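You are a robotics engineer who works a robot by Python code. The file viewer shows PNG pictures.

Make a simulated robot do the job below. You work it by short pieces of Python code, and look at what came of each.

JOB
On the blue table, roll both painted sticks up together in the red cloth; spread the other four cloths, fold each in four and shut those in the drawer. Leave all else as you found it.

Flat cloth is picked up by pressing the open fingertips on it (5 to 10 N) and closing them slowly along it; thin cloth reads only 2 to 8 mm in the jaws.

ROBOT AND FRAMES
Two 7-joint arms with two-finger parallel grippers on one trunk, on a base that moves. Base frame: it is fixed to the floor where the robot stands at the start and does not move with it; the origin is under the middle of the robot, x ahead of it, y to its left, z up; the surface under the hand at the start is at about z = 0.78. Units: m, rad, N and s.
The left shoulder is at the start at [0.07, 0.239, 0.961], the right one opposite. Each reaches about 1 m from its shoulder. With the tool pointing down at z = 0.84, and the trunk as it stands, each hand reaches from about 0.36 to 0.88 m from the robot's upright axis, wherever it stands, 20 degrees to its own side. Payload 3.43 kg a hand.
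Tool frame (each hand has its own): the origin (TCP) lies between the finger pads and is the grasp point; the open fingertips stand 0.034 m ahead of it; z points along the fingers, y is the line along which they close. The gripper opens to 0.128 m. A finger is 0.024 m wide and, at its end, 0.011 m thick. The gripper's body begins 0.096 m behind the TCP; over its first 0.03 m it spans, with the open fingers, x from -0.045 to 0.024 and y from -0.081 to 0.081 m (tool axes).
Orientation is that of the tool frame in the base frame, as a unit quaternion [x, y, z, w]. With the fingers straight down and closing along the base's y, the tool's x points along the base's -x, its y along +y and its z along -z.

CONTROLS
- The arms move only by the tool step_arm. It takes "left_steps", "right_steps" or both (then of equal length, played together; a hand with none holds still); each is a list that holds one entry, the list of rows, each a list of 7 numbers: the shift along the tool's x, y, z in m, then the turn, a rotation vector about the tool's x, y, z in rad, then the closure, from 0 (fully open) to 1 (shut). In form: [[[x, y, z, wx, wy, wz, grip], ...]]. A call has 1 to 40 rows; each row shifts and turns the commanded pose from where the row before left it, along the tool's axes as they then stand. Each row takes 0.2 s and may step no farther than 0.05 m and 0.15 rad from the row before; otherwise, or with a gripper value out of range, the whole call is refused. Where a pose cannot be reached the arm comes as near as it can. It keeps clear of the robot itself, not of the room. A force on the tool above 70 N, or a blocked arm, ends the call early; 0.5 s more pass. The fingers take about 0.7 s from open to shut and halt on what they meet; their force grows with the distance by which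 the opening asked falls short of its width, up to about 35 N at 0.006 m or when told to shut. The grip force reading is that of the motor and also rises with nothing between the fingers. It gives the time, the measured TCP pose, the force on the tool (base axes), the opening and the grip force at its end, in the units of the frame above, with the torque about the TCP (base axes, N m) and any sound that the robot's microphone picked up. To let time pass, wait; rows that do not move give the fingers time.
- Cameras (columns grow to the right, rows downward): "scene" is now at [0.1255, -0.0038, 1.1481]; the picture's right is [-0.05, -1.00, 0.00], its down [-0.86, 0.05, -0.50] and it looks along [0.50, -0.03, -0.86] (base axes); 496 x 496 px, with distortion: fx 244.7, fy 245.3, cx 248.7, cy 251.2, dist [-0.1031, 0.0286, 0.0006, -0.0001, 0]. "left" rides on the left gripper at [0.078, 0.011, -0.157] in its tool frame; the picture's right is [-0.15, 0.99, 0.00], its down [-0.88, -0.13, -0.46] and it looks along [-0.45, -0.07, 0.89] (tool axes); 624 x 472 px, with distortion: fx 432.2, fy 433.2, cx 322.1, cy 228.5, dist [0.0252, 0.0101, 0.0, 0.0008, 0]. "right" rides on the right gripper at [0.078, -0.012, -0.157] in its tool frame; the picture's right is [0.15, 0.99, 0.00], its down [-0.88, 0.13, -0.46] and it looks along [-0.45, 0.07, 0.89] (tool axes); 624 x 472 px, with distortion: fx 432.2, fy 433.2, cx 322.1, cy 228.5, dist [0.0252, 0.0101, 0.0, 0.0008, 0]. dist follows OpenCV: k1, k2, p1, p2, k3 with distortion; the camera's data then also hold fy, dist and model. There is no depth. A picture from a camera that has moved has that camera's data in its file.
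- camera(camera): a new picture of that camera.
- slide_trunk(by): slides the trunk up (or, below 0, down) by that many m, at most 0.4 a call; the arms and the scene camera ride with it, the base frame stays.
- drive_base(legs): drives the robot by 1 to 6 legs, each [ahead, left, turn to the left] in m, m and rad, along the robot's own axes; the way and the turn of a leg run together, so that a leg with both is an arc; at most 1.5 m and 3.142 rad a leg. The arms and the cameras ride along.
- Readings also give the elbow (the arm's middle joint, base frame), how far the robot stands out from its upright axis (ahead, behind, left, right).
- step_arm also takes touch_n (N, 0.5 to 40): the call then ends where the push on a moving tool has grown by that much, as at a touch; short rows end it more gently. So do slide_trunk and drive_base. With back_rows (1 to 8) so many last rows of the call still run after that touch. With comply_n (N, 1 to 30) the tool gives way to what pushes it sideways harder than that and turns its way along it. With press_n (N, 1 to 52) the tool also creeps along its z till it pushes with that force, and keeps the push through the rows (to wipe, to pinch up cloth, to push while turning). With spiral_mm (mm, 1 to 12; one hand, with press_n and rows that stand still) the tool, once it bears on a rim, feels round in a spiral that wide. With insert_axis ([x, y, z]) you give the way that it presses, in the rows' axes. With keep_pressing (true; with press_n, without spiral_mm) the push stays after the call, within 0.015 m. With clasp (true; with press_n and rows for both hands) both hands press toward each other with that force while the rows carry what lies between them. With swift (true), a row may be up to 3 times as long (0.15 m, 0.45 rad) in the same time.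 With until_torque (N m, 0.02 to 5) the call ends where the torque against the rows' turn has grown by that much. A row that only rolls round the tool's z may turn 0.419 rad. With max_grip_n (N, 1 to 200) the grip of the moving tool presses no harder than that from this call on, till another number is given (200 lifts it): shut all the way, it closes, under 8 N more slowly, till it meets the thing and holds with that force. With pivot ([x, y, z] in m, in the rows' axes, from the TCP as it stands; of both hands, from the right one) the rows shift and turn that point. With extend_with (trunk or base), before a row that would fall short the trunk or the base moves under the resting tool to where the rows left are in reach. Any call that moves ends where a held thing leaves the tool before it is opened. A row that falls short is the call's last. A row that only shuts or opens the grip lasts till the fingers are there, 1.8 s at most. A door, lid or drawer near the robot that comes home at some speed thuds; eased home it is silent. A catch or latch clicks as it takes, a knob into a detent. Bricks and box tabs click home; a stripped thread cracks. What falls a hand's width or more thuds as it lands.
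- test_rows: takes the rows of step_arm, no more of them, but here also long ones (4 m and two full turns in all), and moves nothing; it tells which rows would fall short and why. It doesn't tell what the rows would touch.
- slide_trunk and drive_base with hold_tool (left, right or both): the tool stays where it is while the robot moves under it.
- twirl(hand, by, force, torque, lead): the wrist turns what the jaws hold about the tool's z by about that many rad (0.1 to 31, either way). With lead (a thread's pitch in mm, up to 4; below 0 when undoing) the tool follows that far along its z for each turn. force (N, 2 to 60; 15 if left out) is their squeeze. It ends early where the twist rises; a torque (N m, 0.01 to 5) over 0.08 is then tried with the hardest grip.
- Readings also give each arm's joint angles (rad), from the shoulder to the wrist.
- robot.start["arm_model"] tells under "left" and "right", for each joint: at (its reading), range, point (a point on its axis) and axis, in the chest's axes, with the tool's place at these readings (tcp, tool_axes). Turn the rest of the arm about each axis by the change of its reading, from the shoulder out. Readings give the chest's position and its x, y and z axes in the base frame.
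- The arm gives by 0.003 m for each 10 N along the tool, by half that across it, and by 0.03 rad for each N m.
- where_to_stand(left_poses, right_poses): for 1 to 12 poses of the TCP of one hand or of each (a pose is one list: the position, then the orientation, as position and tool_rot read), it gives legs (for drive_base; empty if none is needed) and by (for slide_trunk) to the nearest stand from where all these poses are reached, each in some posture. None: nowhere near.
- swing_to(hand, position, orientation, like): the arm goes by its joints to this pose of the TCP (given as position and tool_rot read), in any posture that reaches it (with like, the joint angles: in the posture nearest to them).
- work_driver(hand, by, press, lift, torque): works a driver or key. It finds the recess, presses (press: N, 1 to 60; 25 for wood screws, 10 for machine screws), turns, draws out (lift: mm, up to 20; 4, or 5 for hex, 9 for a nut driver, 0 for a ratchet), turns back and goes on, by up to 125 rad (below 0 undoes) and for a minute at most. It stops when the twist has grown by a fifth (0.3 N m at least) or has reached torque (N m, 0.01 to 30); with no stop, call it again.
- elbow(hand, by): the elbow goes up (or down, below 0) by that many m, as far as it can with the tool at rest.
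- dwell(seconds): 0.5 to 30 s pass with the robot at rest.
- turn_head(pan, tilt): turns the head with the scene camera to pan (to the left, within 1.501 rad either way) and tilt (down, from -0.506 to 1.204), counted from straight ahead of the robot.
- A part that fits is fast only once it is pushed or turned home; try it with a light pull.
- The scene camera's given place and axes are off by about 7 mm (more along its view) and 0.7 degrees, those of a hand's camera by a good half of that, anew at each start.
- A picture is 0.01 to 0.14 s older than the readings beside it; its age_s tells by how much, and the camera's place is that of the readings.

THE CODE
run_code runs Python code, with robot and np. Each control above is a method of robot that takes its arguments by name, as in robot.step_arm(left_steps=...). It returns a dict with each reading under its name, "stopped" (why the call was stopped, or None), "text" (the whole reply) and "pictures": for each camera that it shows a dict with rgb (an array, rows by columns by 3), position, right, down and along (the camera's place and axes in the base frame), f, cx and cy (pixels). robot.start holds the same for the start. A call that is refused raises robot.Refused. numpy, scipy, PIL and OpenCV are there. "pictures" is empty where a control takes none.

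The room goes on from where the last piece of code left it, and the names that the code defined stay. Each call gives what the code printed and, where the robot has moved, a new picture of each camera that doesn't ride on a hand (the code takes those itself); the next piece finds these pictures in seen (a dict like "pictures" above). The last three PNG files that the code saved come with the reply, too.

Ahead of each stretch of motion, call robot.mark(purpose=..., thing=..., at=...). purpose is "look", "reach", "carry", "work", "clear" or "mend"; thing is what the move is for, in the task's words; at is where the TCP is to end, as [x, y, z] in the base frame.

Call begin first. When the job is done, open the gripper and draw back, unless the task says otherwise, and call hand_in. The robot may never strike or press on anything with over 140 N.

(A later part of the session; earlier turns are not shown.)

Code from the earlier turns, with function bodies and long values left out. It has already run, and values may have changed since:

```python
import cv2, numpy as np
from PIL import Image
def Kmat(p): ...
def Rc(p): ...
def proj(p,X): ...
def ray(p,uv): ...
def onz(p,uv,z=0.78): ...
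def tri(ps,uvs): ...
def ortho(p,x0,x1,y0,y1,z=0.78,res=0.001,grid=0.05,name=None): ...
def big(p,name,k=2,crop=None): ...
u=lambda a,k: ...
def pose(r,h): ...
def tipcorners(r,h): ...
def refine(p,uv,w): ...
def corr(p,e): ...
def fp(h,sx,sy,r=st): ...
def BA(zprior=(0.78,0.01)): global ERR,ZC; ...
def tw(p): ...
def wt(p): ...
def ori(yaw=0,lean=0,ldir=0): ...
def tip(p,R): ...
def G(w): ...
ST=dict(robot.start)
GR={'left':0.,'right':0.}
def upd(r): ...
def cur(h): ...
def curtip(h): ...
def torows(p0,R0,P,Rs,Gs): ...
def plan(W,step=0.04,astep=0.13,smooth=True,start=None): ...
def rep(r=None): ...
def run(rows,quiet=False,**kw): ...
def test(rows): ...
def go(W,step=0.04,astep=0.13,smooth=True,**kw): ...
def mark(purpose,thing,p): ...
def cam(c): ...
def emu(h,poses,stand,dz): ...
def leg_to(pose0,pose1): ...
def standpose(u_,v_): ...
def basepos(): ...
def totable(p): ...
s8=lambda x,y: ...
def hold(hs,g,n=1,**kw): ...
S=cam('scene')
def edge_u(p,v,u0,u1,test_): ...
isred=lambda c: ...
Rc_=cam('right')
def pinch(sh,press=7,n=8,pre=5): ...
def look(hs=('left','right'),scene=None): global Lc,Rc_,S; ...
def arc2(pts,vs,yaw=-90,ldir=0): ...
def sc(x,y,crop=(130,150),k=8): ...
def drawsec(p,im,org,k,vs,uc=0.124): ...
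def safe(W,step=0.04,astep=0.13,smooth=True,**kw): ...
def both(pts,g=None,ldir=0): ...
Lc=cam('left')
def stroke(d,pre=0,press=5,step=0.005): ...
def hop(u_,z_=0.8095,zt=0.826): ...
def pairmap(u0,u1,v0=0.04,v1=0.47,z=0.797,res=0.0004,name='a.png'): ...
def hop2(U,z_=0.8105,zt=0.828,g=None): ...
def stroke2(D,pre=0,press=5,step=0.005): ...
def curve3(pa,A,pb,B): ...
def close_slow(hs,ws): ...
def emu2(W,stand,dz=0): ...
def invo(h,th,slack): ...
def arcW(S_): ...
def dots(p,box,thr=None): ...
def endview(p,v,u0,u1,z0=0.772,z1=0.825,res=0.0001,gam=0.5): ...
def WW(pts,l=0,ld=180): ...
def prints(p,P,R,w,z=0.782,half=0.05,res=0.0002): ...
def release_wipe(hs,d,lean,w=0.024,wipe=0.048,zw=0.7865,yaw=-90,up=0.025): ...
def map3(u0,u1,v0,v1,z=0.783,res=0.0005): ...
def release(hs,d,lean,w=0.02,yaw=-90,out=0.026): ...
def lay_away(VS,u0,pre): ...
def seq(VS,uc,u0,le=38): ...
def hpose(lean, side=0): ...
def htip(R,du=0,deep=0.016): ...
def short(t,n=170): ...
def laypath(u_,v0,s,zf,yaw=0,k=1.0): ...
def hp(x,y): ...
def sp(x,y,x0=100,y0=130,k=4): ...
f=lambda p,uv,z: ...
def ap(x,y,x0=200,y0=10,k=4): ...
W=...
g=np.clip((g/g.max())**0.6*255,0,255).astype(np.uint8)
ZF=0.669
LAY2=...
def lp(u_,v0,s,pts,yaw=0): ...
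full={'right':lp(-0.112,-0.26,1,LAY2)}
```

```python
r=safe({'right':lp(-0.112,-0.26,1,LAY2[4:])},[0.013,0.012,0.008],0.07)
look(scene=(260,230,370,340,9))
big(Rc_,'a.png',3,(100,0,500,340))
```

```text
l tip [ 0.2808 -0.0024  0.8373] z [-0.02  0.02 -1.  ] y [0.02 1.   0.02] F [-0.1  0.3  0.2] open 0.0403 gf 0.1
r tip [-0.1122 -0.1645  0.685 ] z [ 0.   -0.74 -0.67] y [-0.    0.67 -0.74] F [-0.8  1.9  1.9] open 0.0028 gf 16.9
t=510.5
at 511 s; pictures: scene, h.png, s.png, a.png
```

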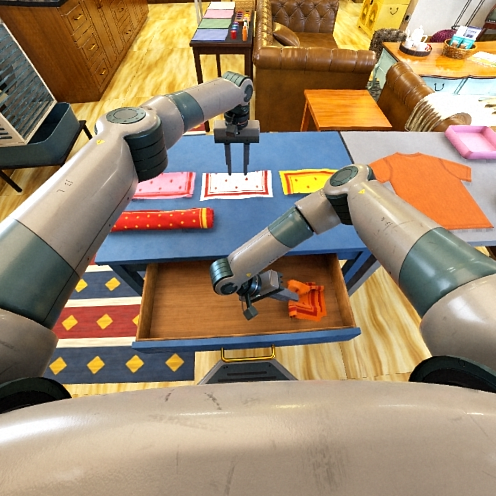

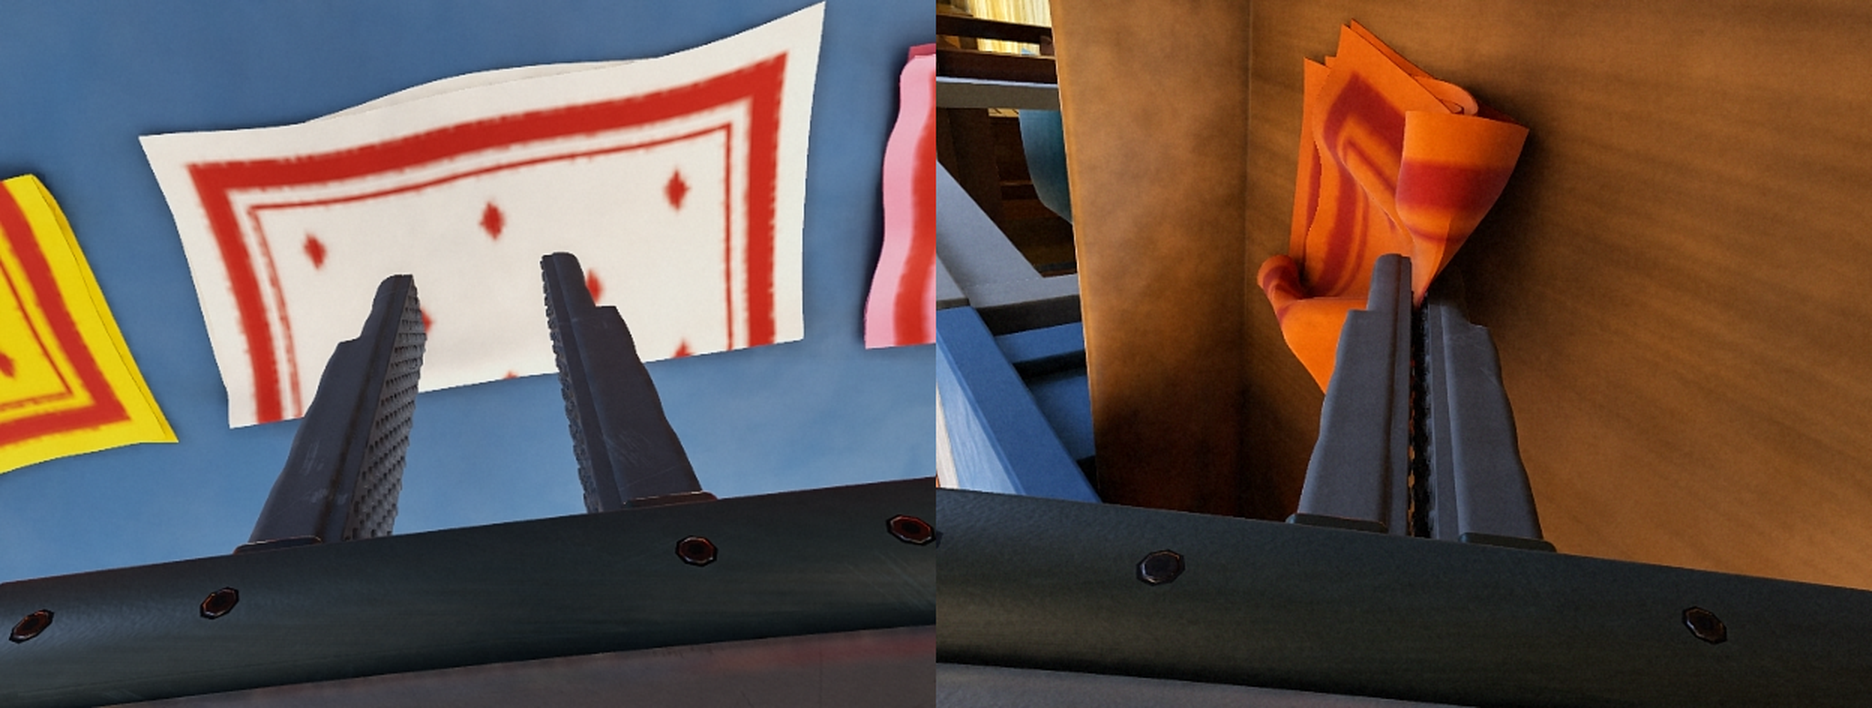

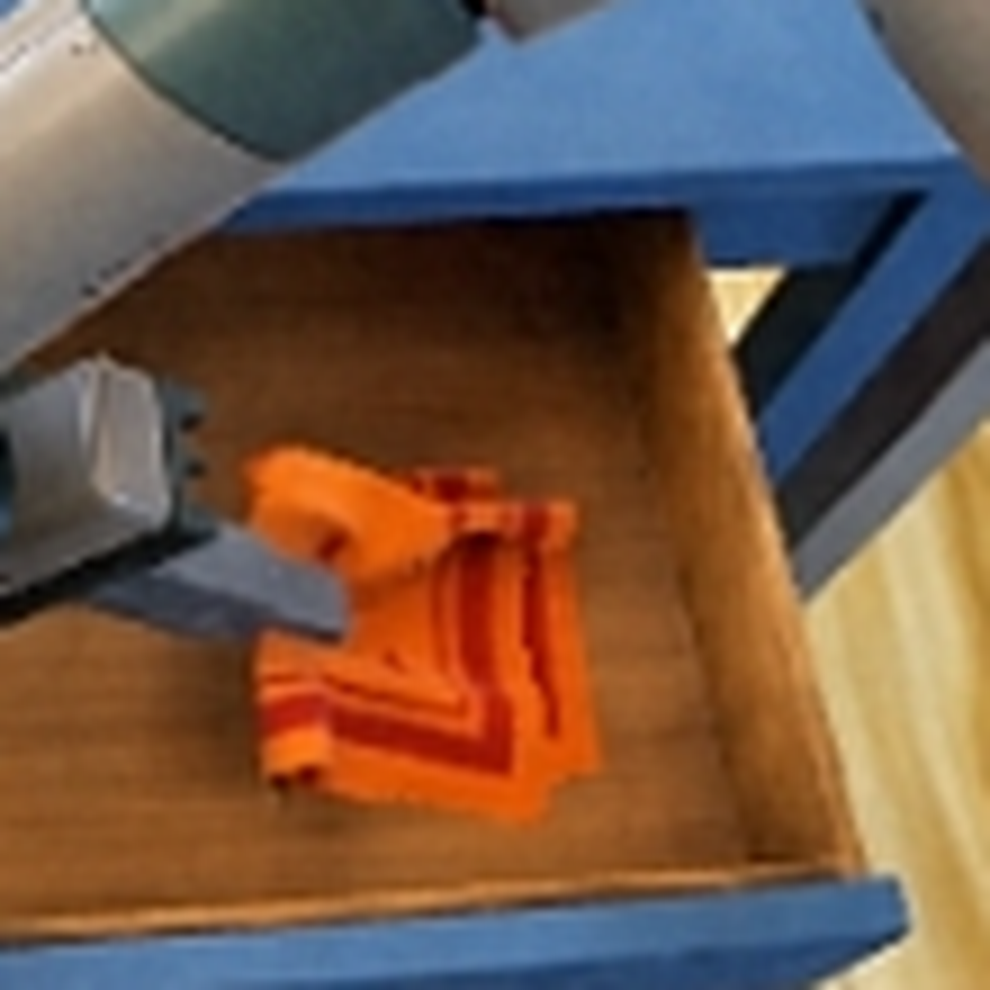

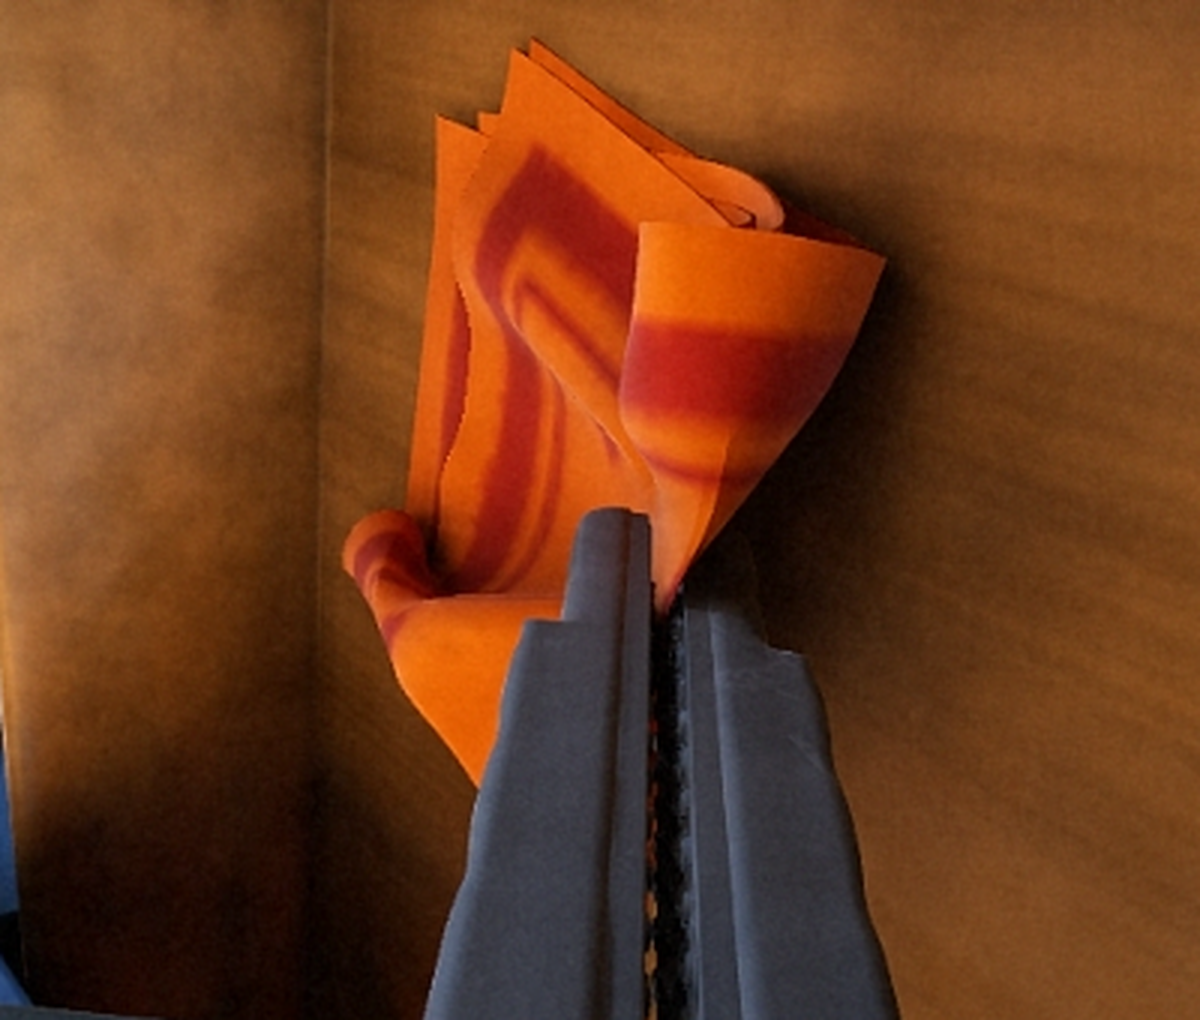

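```python
def rel2(h,s,lean=48,w=0.022,out=0.048,yaw=0):
    d=np.array([0,s,0.]);e_=curtip(h);g=G(w);L_=np.radians(lean)
    o_=e_+(w/2-0.0014)*(-d*np.cos(L_)+np.array([0,0,np.sin(L_)]))
    return [(o_,ori(yaw,lean,90*s),g),(o_+0.002*d,ori(yaw,lean,90*s),g),(o_+out*d+[0,0,0.002],ori(yaw,lean-4,90*s),g),(o_+(out+0.012)*d+[0,0,0.035],ori(yaw,lean-18,90*s),g)],[0.004,0.002,0.012,0.02]
Wr,st=rel2('right',1)
Wr+=[(np.array([-0.112,-0.125,0.775]),ori(0,10,90),G(0.03))];st+=[0.025]
mark('clear','orange cloth',Wr[-1][0])
safe({'right':Wr},st,0.1)
look(scene=(260,230,370,340,9))
big(Rc_,'a.png',3,(0,0,400,340))
```

```text
l tip [ 0.2808 -0.0029  0.8373] z [-0.02  0.02 -1.  ] y [0.02 1.   0.02] F [-0.2 -0.1  0.3] open 0.0403 gf 0.0
r tip [-0.1123 -0.1254  0.7746] z [ 0.01 -0.17 -0.98] y [-0.    0.98 -0.17] F [-0.1  0.5  0. ] open 0.0276 gf 0.0
t=519.0
at 519 s; pictures: scene, h.png, s.png, a.png
```

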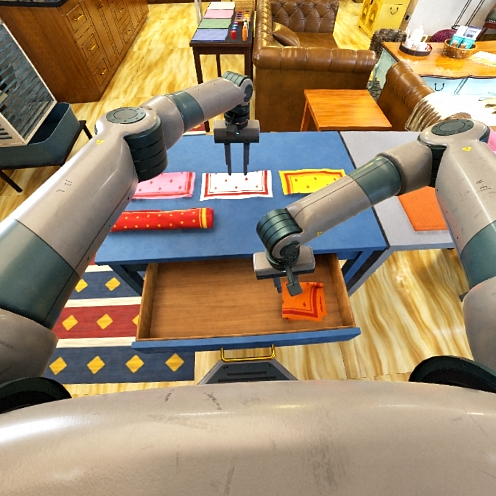

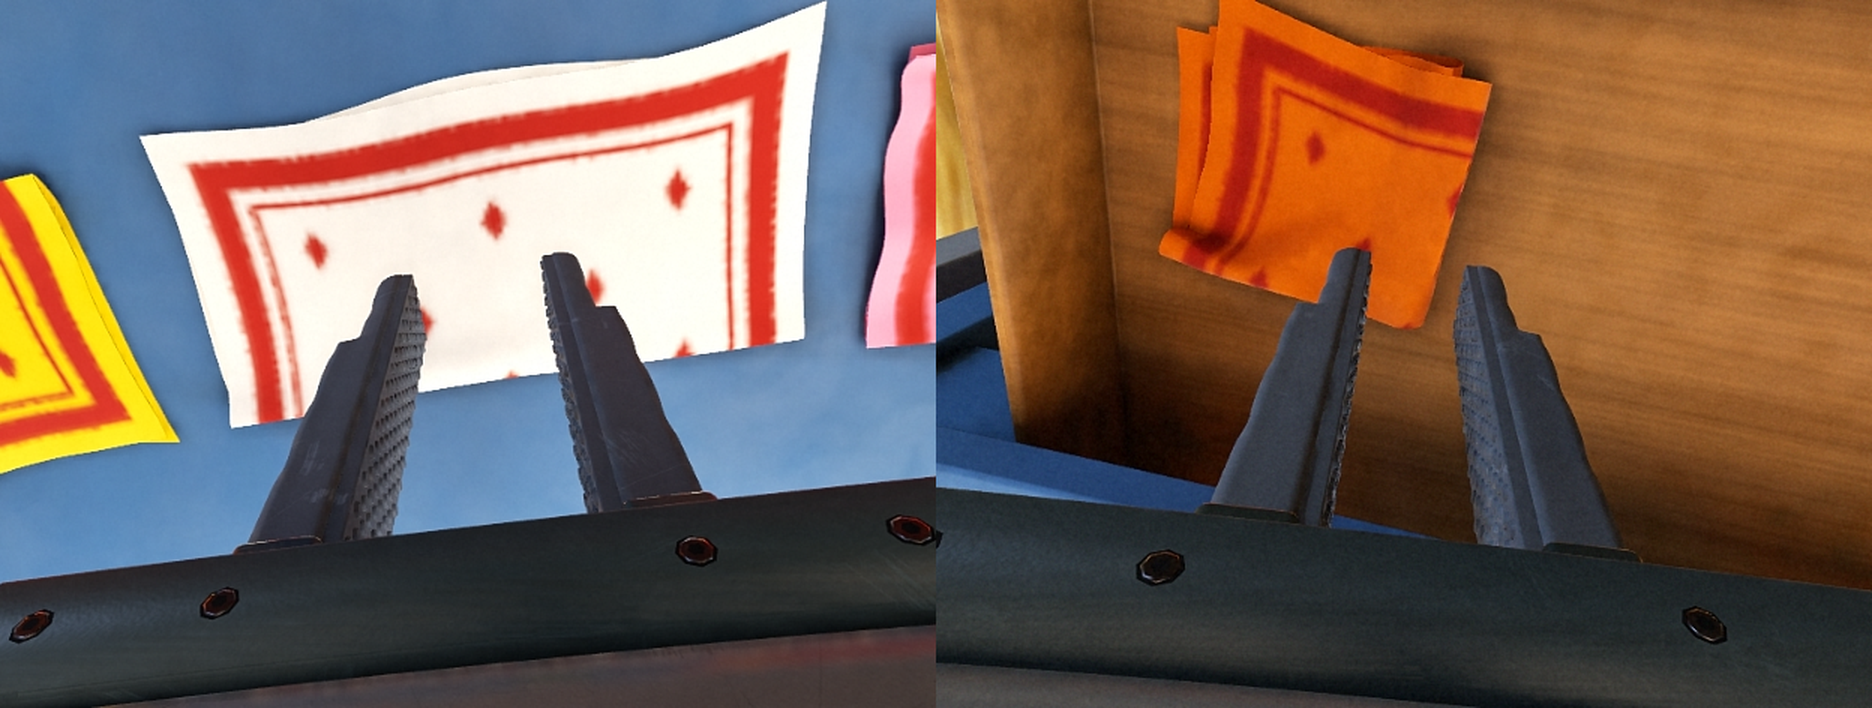

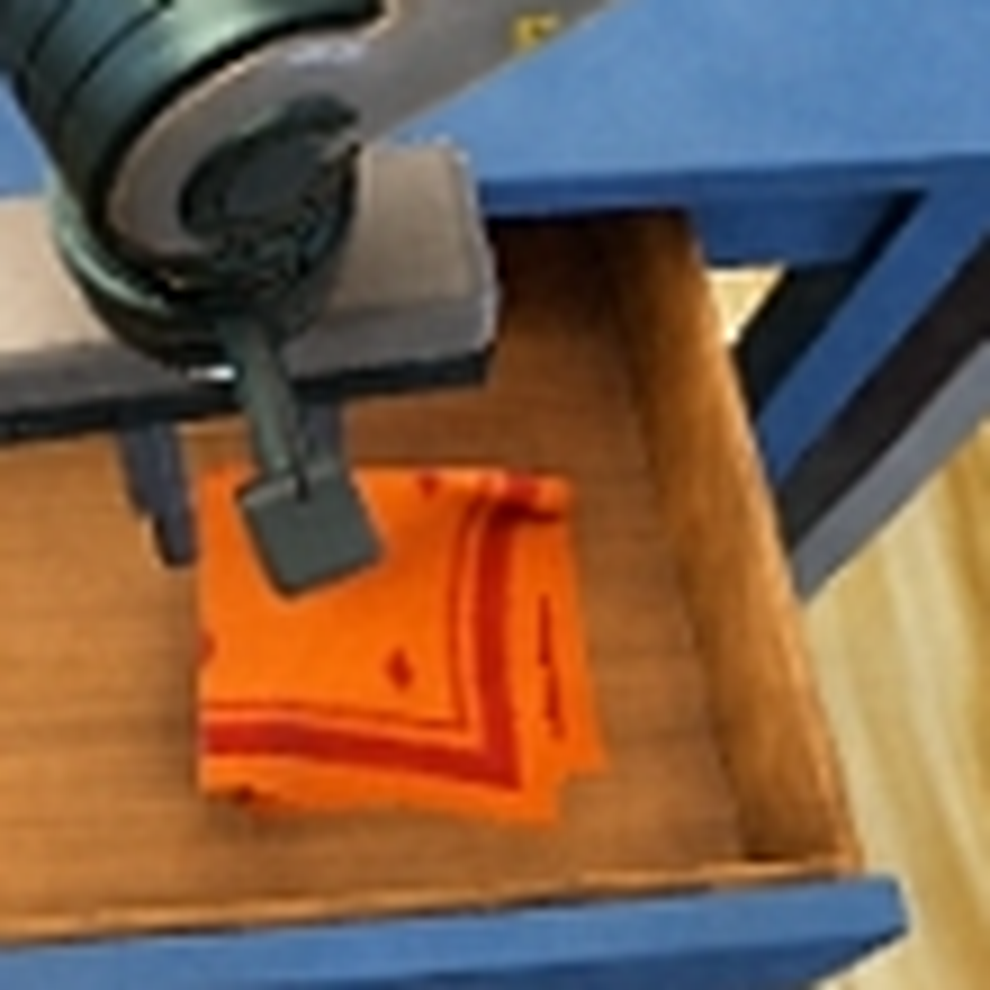

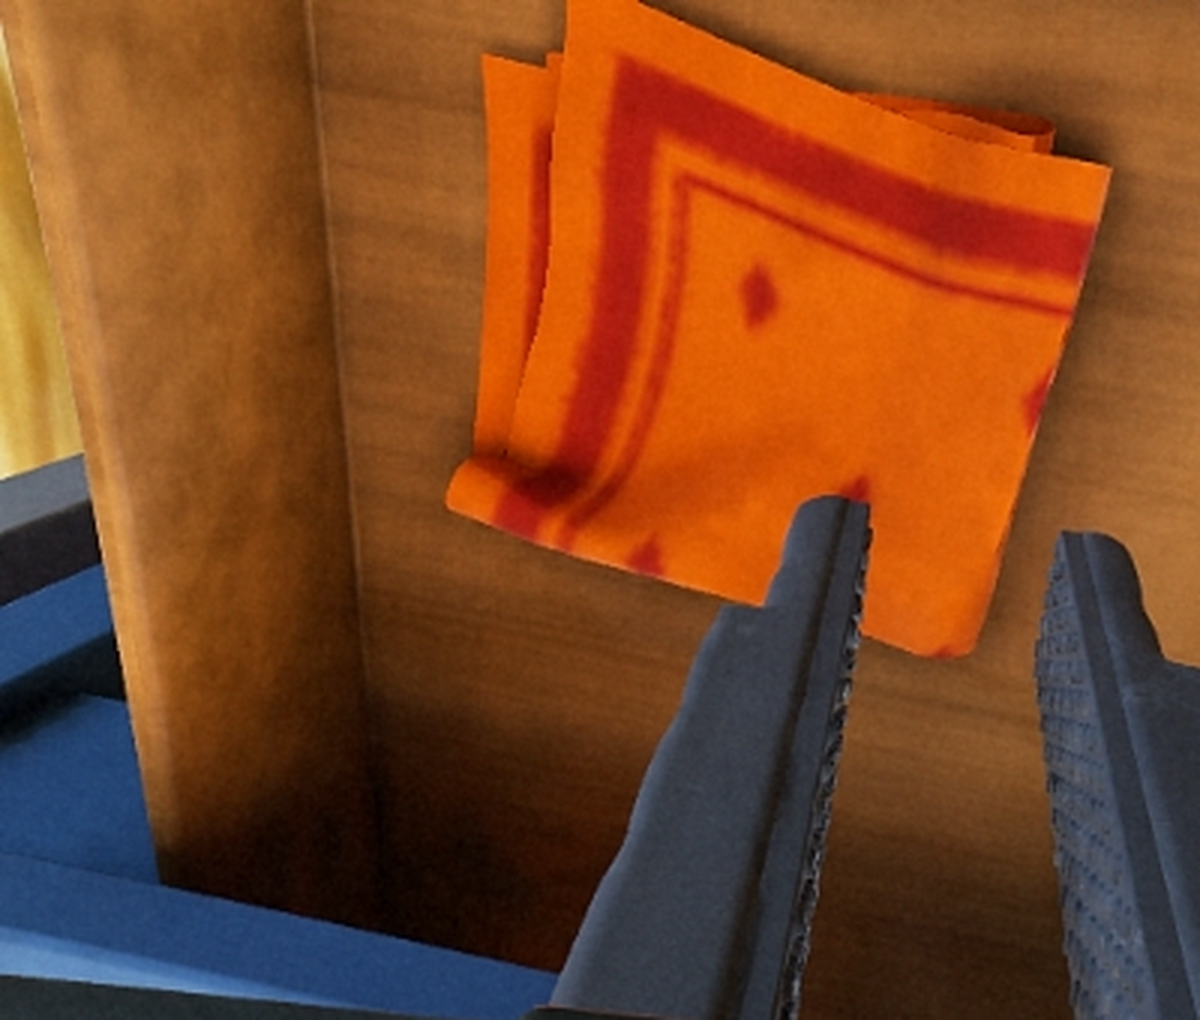

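```python
print('orange',[f(Rc_,ap(*q,0,0,3),0.674)[:2] for q in [(483,54),(546,54),(1111,168),(972,655),(447,497)]],f(S,sp(553,822,260,230,9),0.674))
mark('reach','white cloth',[0.282,0.003,0.782])
gw=G(0.085)
W={'right':[([-0.09,-0.15,0.83],ori(0,4,90),G(0.045)),([0.10,-0.235,0.86],ori(0),G(0.07)),([0.287,-0.282,0.85],ori(0),gw)],
   'left':[([0.281,-0.001,0.83],ori(-0.5),G(0.055)),([0.282,0.002,0.805],ori(-2),gw),([0.282,0.003,0.785],ori(-2),gw)]}
safe(W,[0.03,0.045,0.04])
mark('work','white cloth',[0.282,0.003,0.782])
g0=GR['left'];g1=G(0.05)
r=run({'left':[[0,0,0,0,0,0,g0]]*4+[[0,0,0,0,0,0,float(g0+(g1-g0)*(i+1)/7)] for i in range(7)]},press_n=10);rep(r)
look(scene=(180,140,380,230,7))
ortho(Lc,0.19,0.37,-0.145,0.145,0.782,0.00025,0.02,'b.png')
```

```text
orange [array([-0.1672, -0.2547]), array([-0.1694, -0.2407]), array([-0.167, -0.119]), array([-0.0529, -0.1308]), array([-0.0656, -0.2672])] [-0.1855 -0.235   0.674 ]
l tip [0.2825 0.0027 0.7848] z [-0.  0. -1.] y [0.03 1.   0.  ] F [-0.2  0.   0.5] open 0.0833 gf 0.0
r tip [ 0.2873 -0.2825  0.8484] z [-0.01  0.   -1.  ] y [0. 1. 0.] F [ 0.3 -0.4  0.1] open 0.0846 gf 0.1
t=523.0
  t=525.6 left joints allow a turn about the tool's z of: [3.491, -2.443]
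l tip [0.2831 0.0017 0.7816] z [ 0. -0. -1.] y [ 0.03  1.   -0.  ] F [ 1.3 -0.2 10.5] open 0.0485 gf 1.3
r tip [ 0.2875 -0.2823  0.8492] z [-0.01  0.   -1.  ] y [0. 1. 0.] F [ 0.3 -0.1 -0.2] open 0.0846 gf 0.0
at 526 s; pictures: scene, h.png, s.png, b.png
```

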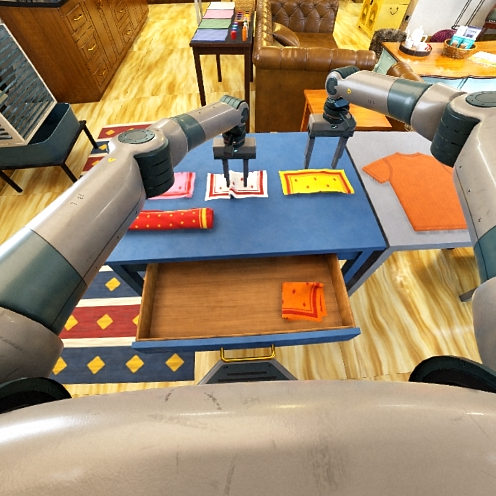

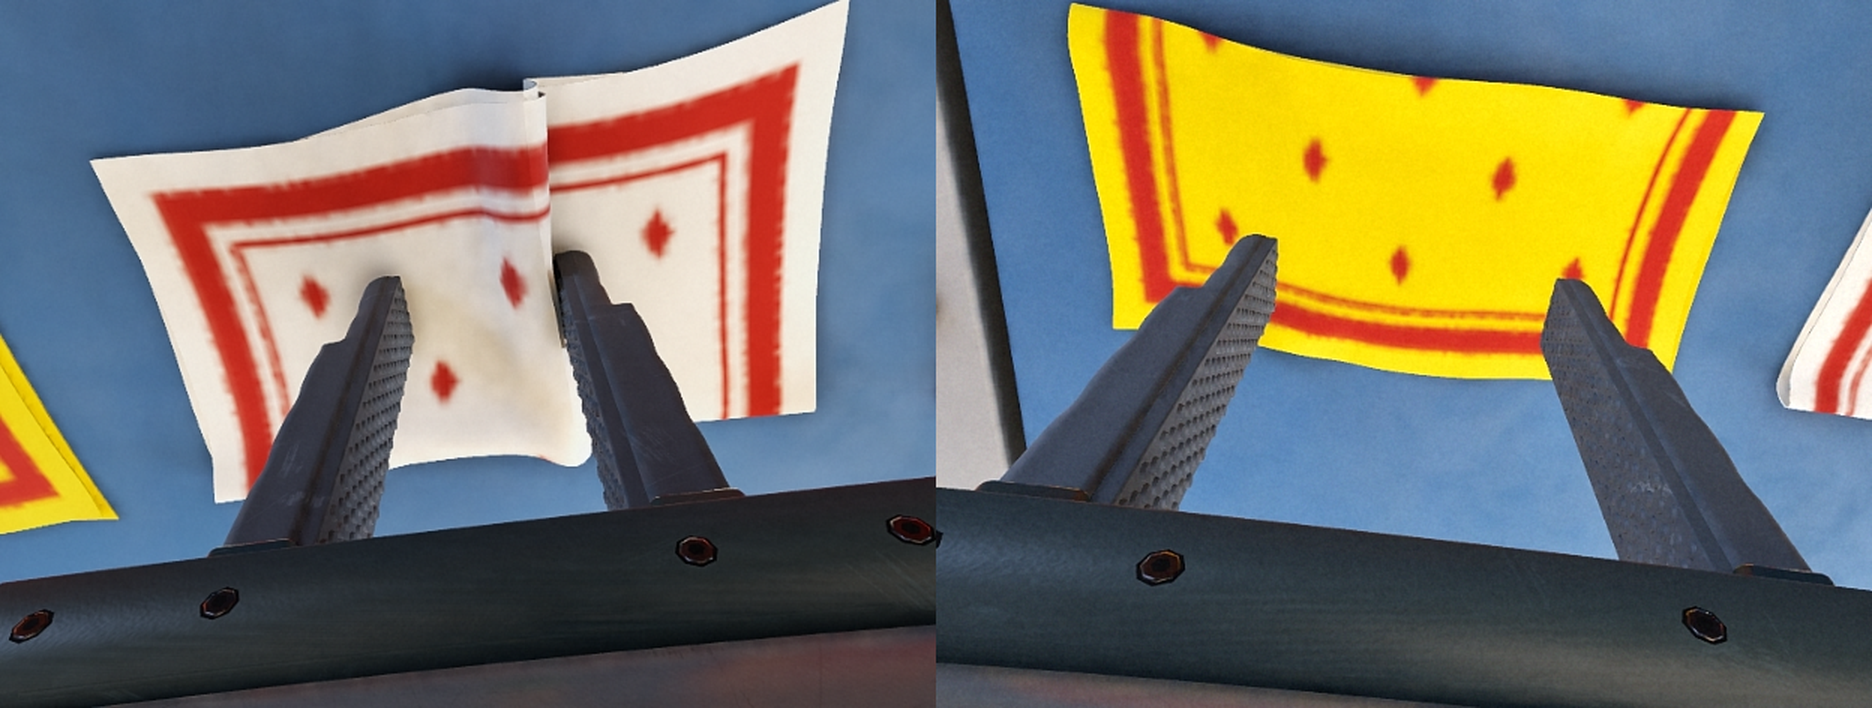

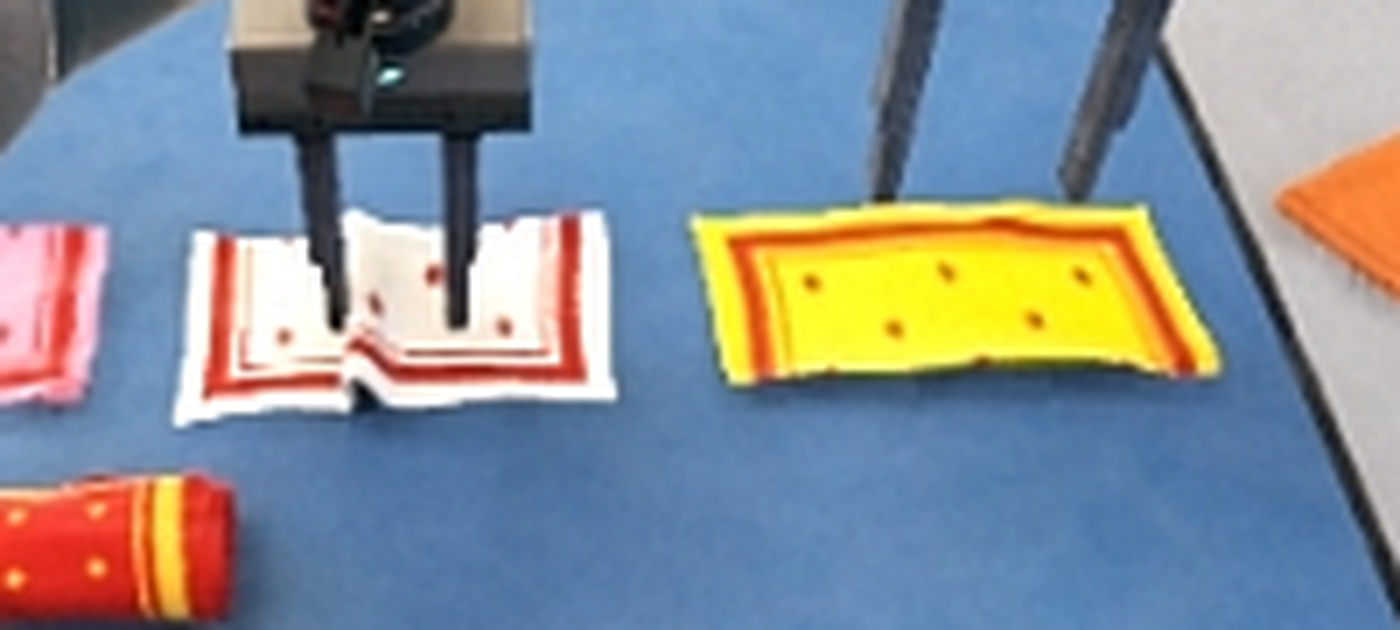

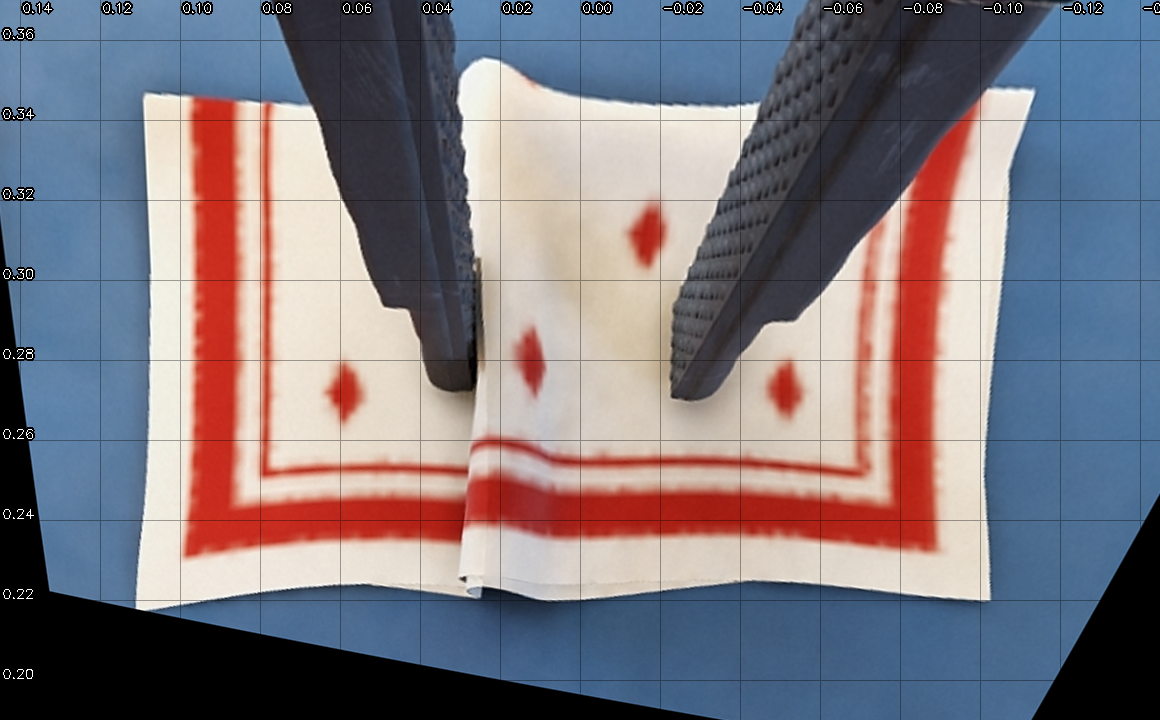

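```python
pinch({'left':[0,0,0]},pre=0,n=9,press=10)
look(scene=(190,150,290,220,10))
big(Lc,'a.png',4,(200,10,460,340))
print('yellow',[f(Rc_,hp(q[0]-936,q[1]),0.784)[:2] for q in [(1070,5),(1764,113),(1672,374),(1113,328),(1424,78),(1400,265),(1400,370)]])
```

```text
t=529.4 left joints allow a turn about the tool's z of: [3.491, -2.443]
l tip [0.2829 0.0024 0.7816] z [ 0.  0. -1.] y [0.03 1.   0.  ] F [-1.   1.8  9.7] open 0.009 gf 35.1
r tip [ 0.2872 -0.2822  0.8494] z [-0.01  0.   -1.  ] y [0. 1. 0.] F [0.3 0.1 0.1] open 0.0846 gf 0.0
yellow [array([ 0.2263, -0.4097]), array([ 0.2253, -0.1613]), array([ 0.3359, -0.1593]), array([ 0.3484, -0.404 ]), array([ 0.2308, -0.2867]), array([ 0.3024, -0.286 ]), array([ 0.3512, -0.2796])]
at 530 s; pictures: scene, h.png, s.png, a.png
```

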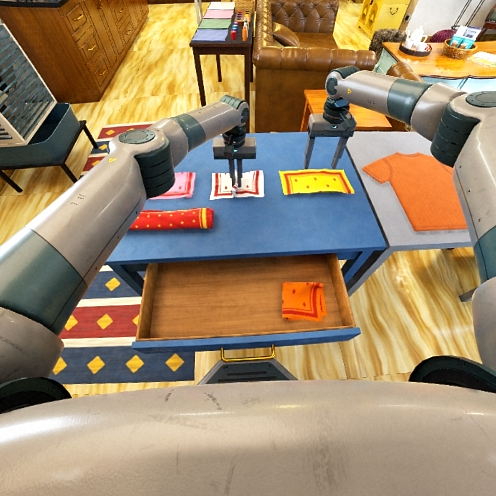

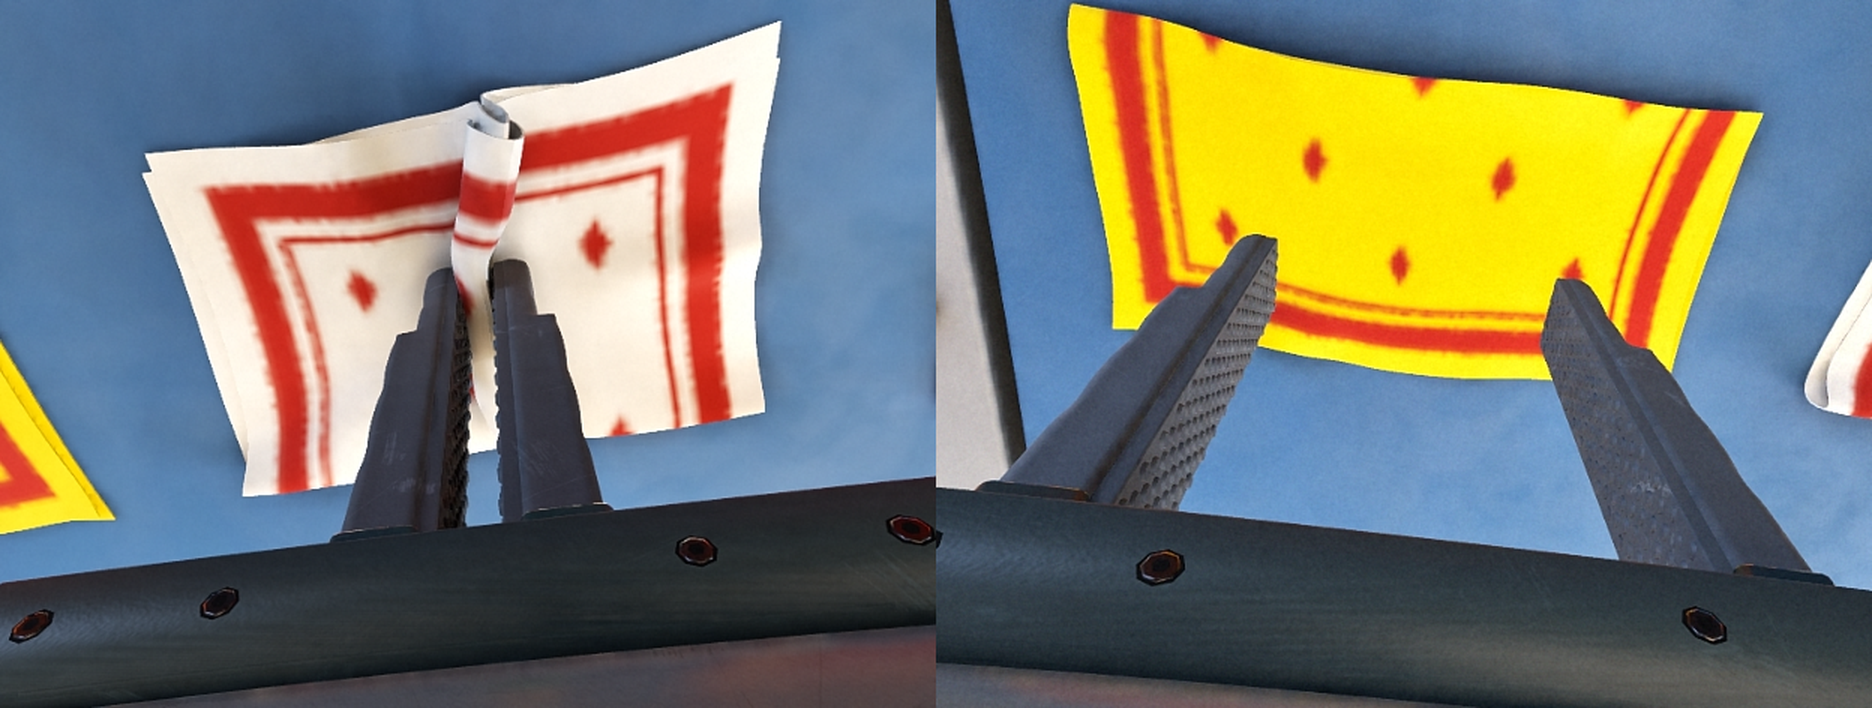

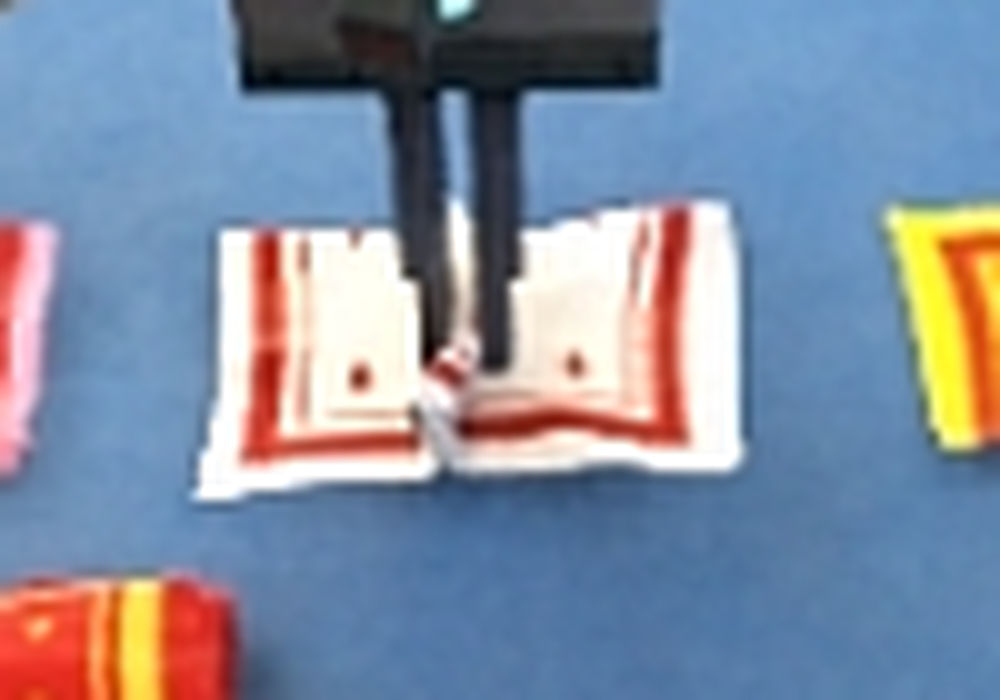

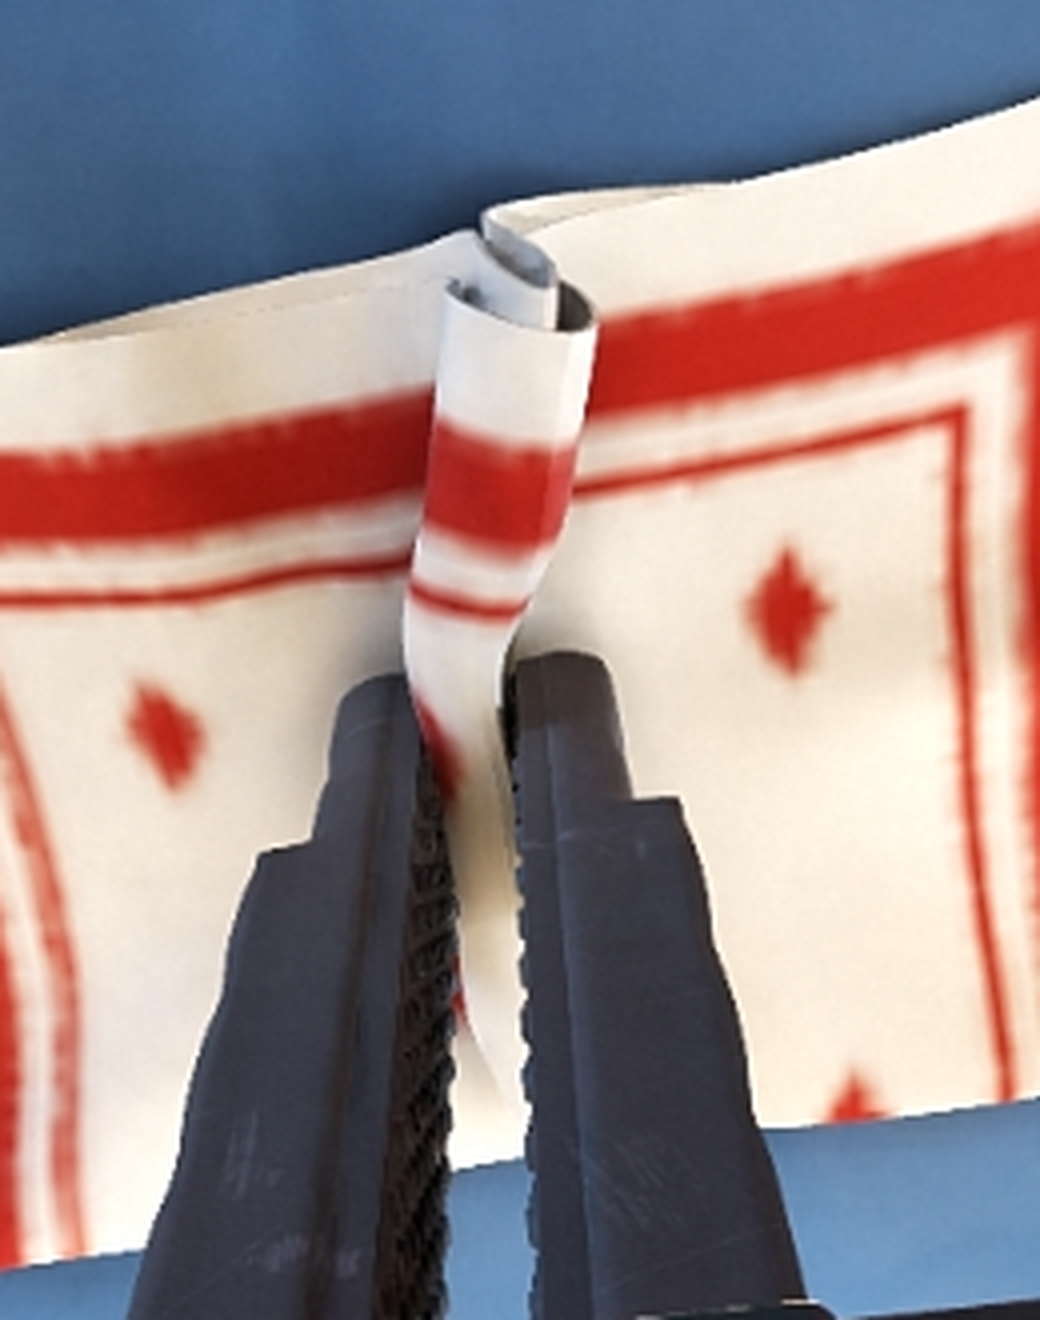

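```python
mark('work','white cloth',[0.275,0.002,0.895])
safe({'left':[([0.283,0.0024,0.845],ori(-2),None),([0.283,0.0024,0.872],ori(-2),None),([0.275,0.002,0.900],ori(-2),None)]},[0.014,0.008,0.010])
mark('carry','white cloth',[-0.112,-0.05,0.82])
safe({'left':[([0.23,0.0,0.897],ori(-1),None),([-0.05,-0.03,0.893],ori(0),None),([-0.102,-0.042,0.865],ori(0),None),([-0.112,-0.05,0.82],ori(0),None)]},[0.018,0.032,0.022,0.016])
look(scene=(205,230,315,340,9))
big(Lc,'a.png',4,(200,10,460,340))
```

```text
l tip [0.2743 0.0033 0.8954] z [-0. -0. -1.] y [ 0.03  1.   -0.  ] F [-0.2  0.5  0.1] open 0.0085 gf 35.2
r tip [ 0.2878 -0.2822  0.849 ] z [-0.01  0.   -1.  ] y [0. 1. 0.] F [-0.3 -0.2  0.5] open 0.0846 gf 0.0
t=533.2
l tip [-0.1129 -0.0488  0.8201] z [-0.  0. -1.] y [0. 1. 0.] F [-0.3  0.   0.4] open 0.0085 gf 35.0
r tip [ 0.2877 -0.2823  0.8489] z [-0.01  0.   -1.  ] y [0. 1. 0.] F [-0.2 -0.1  0.3] open 0.0846 gf 0.1
t=538.0
at 538 s; pictures: scene, h.png, s.png, a.png
```

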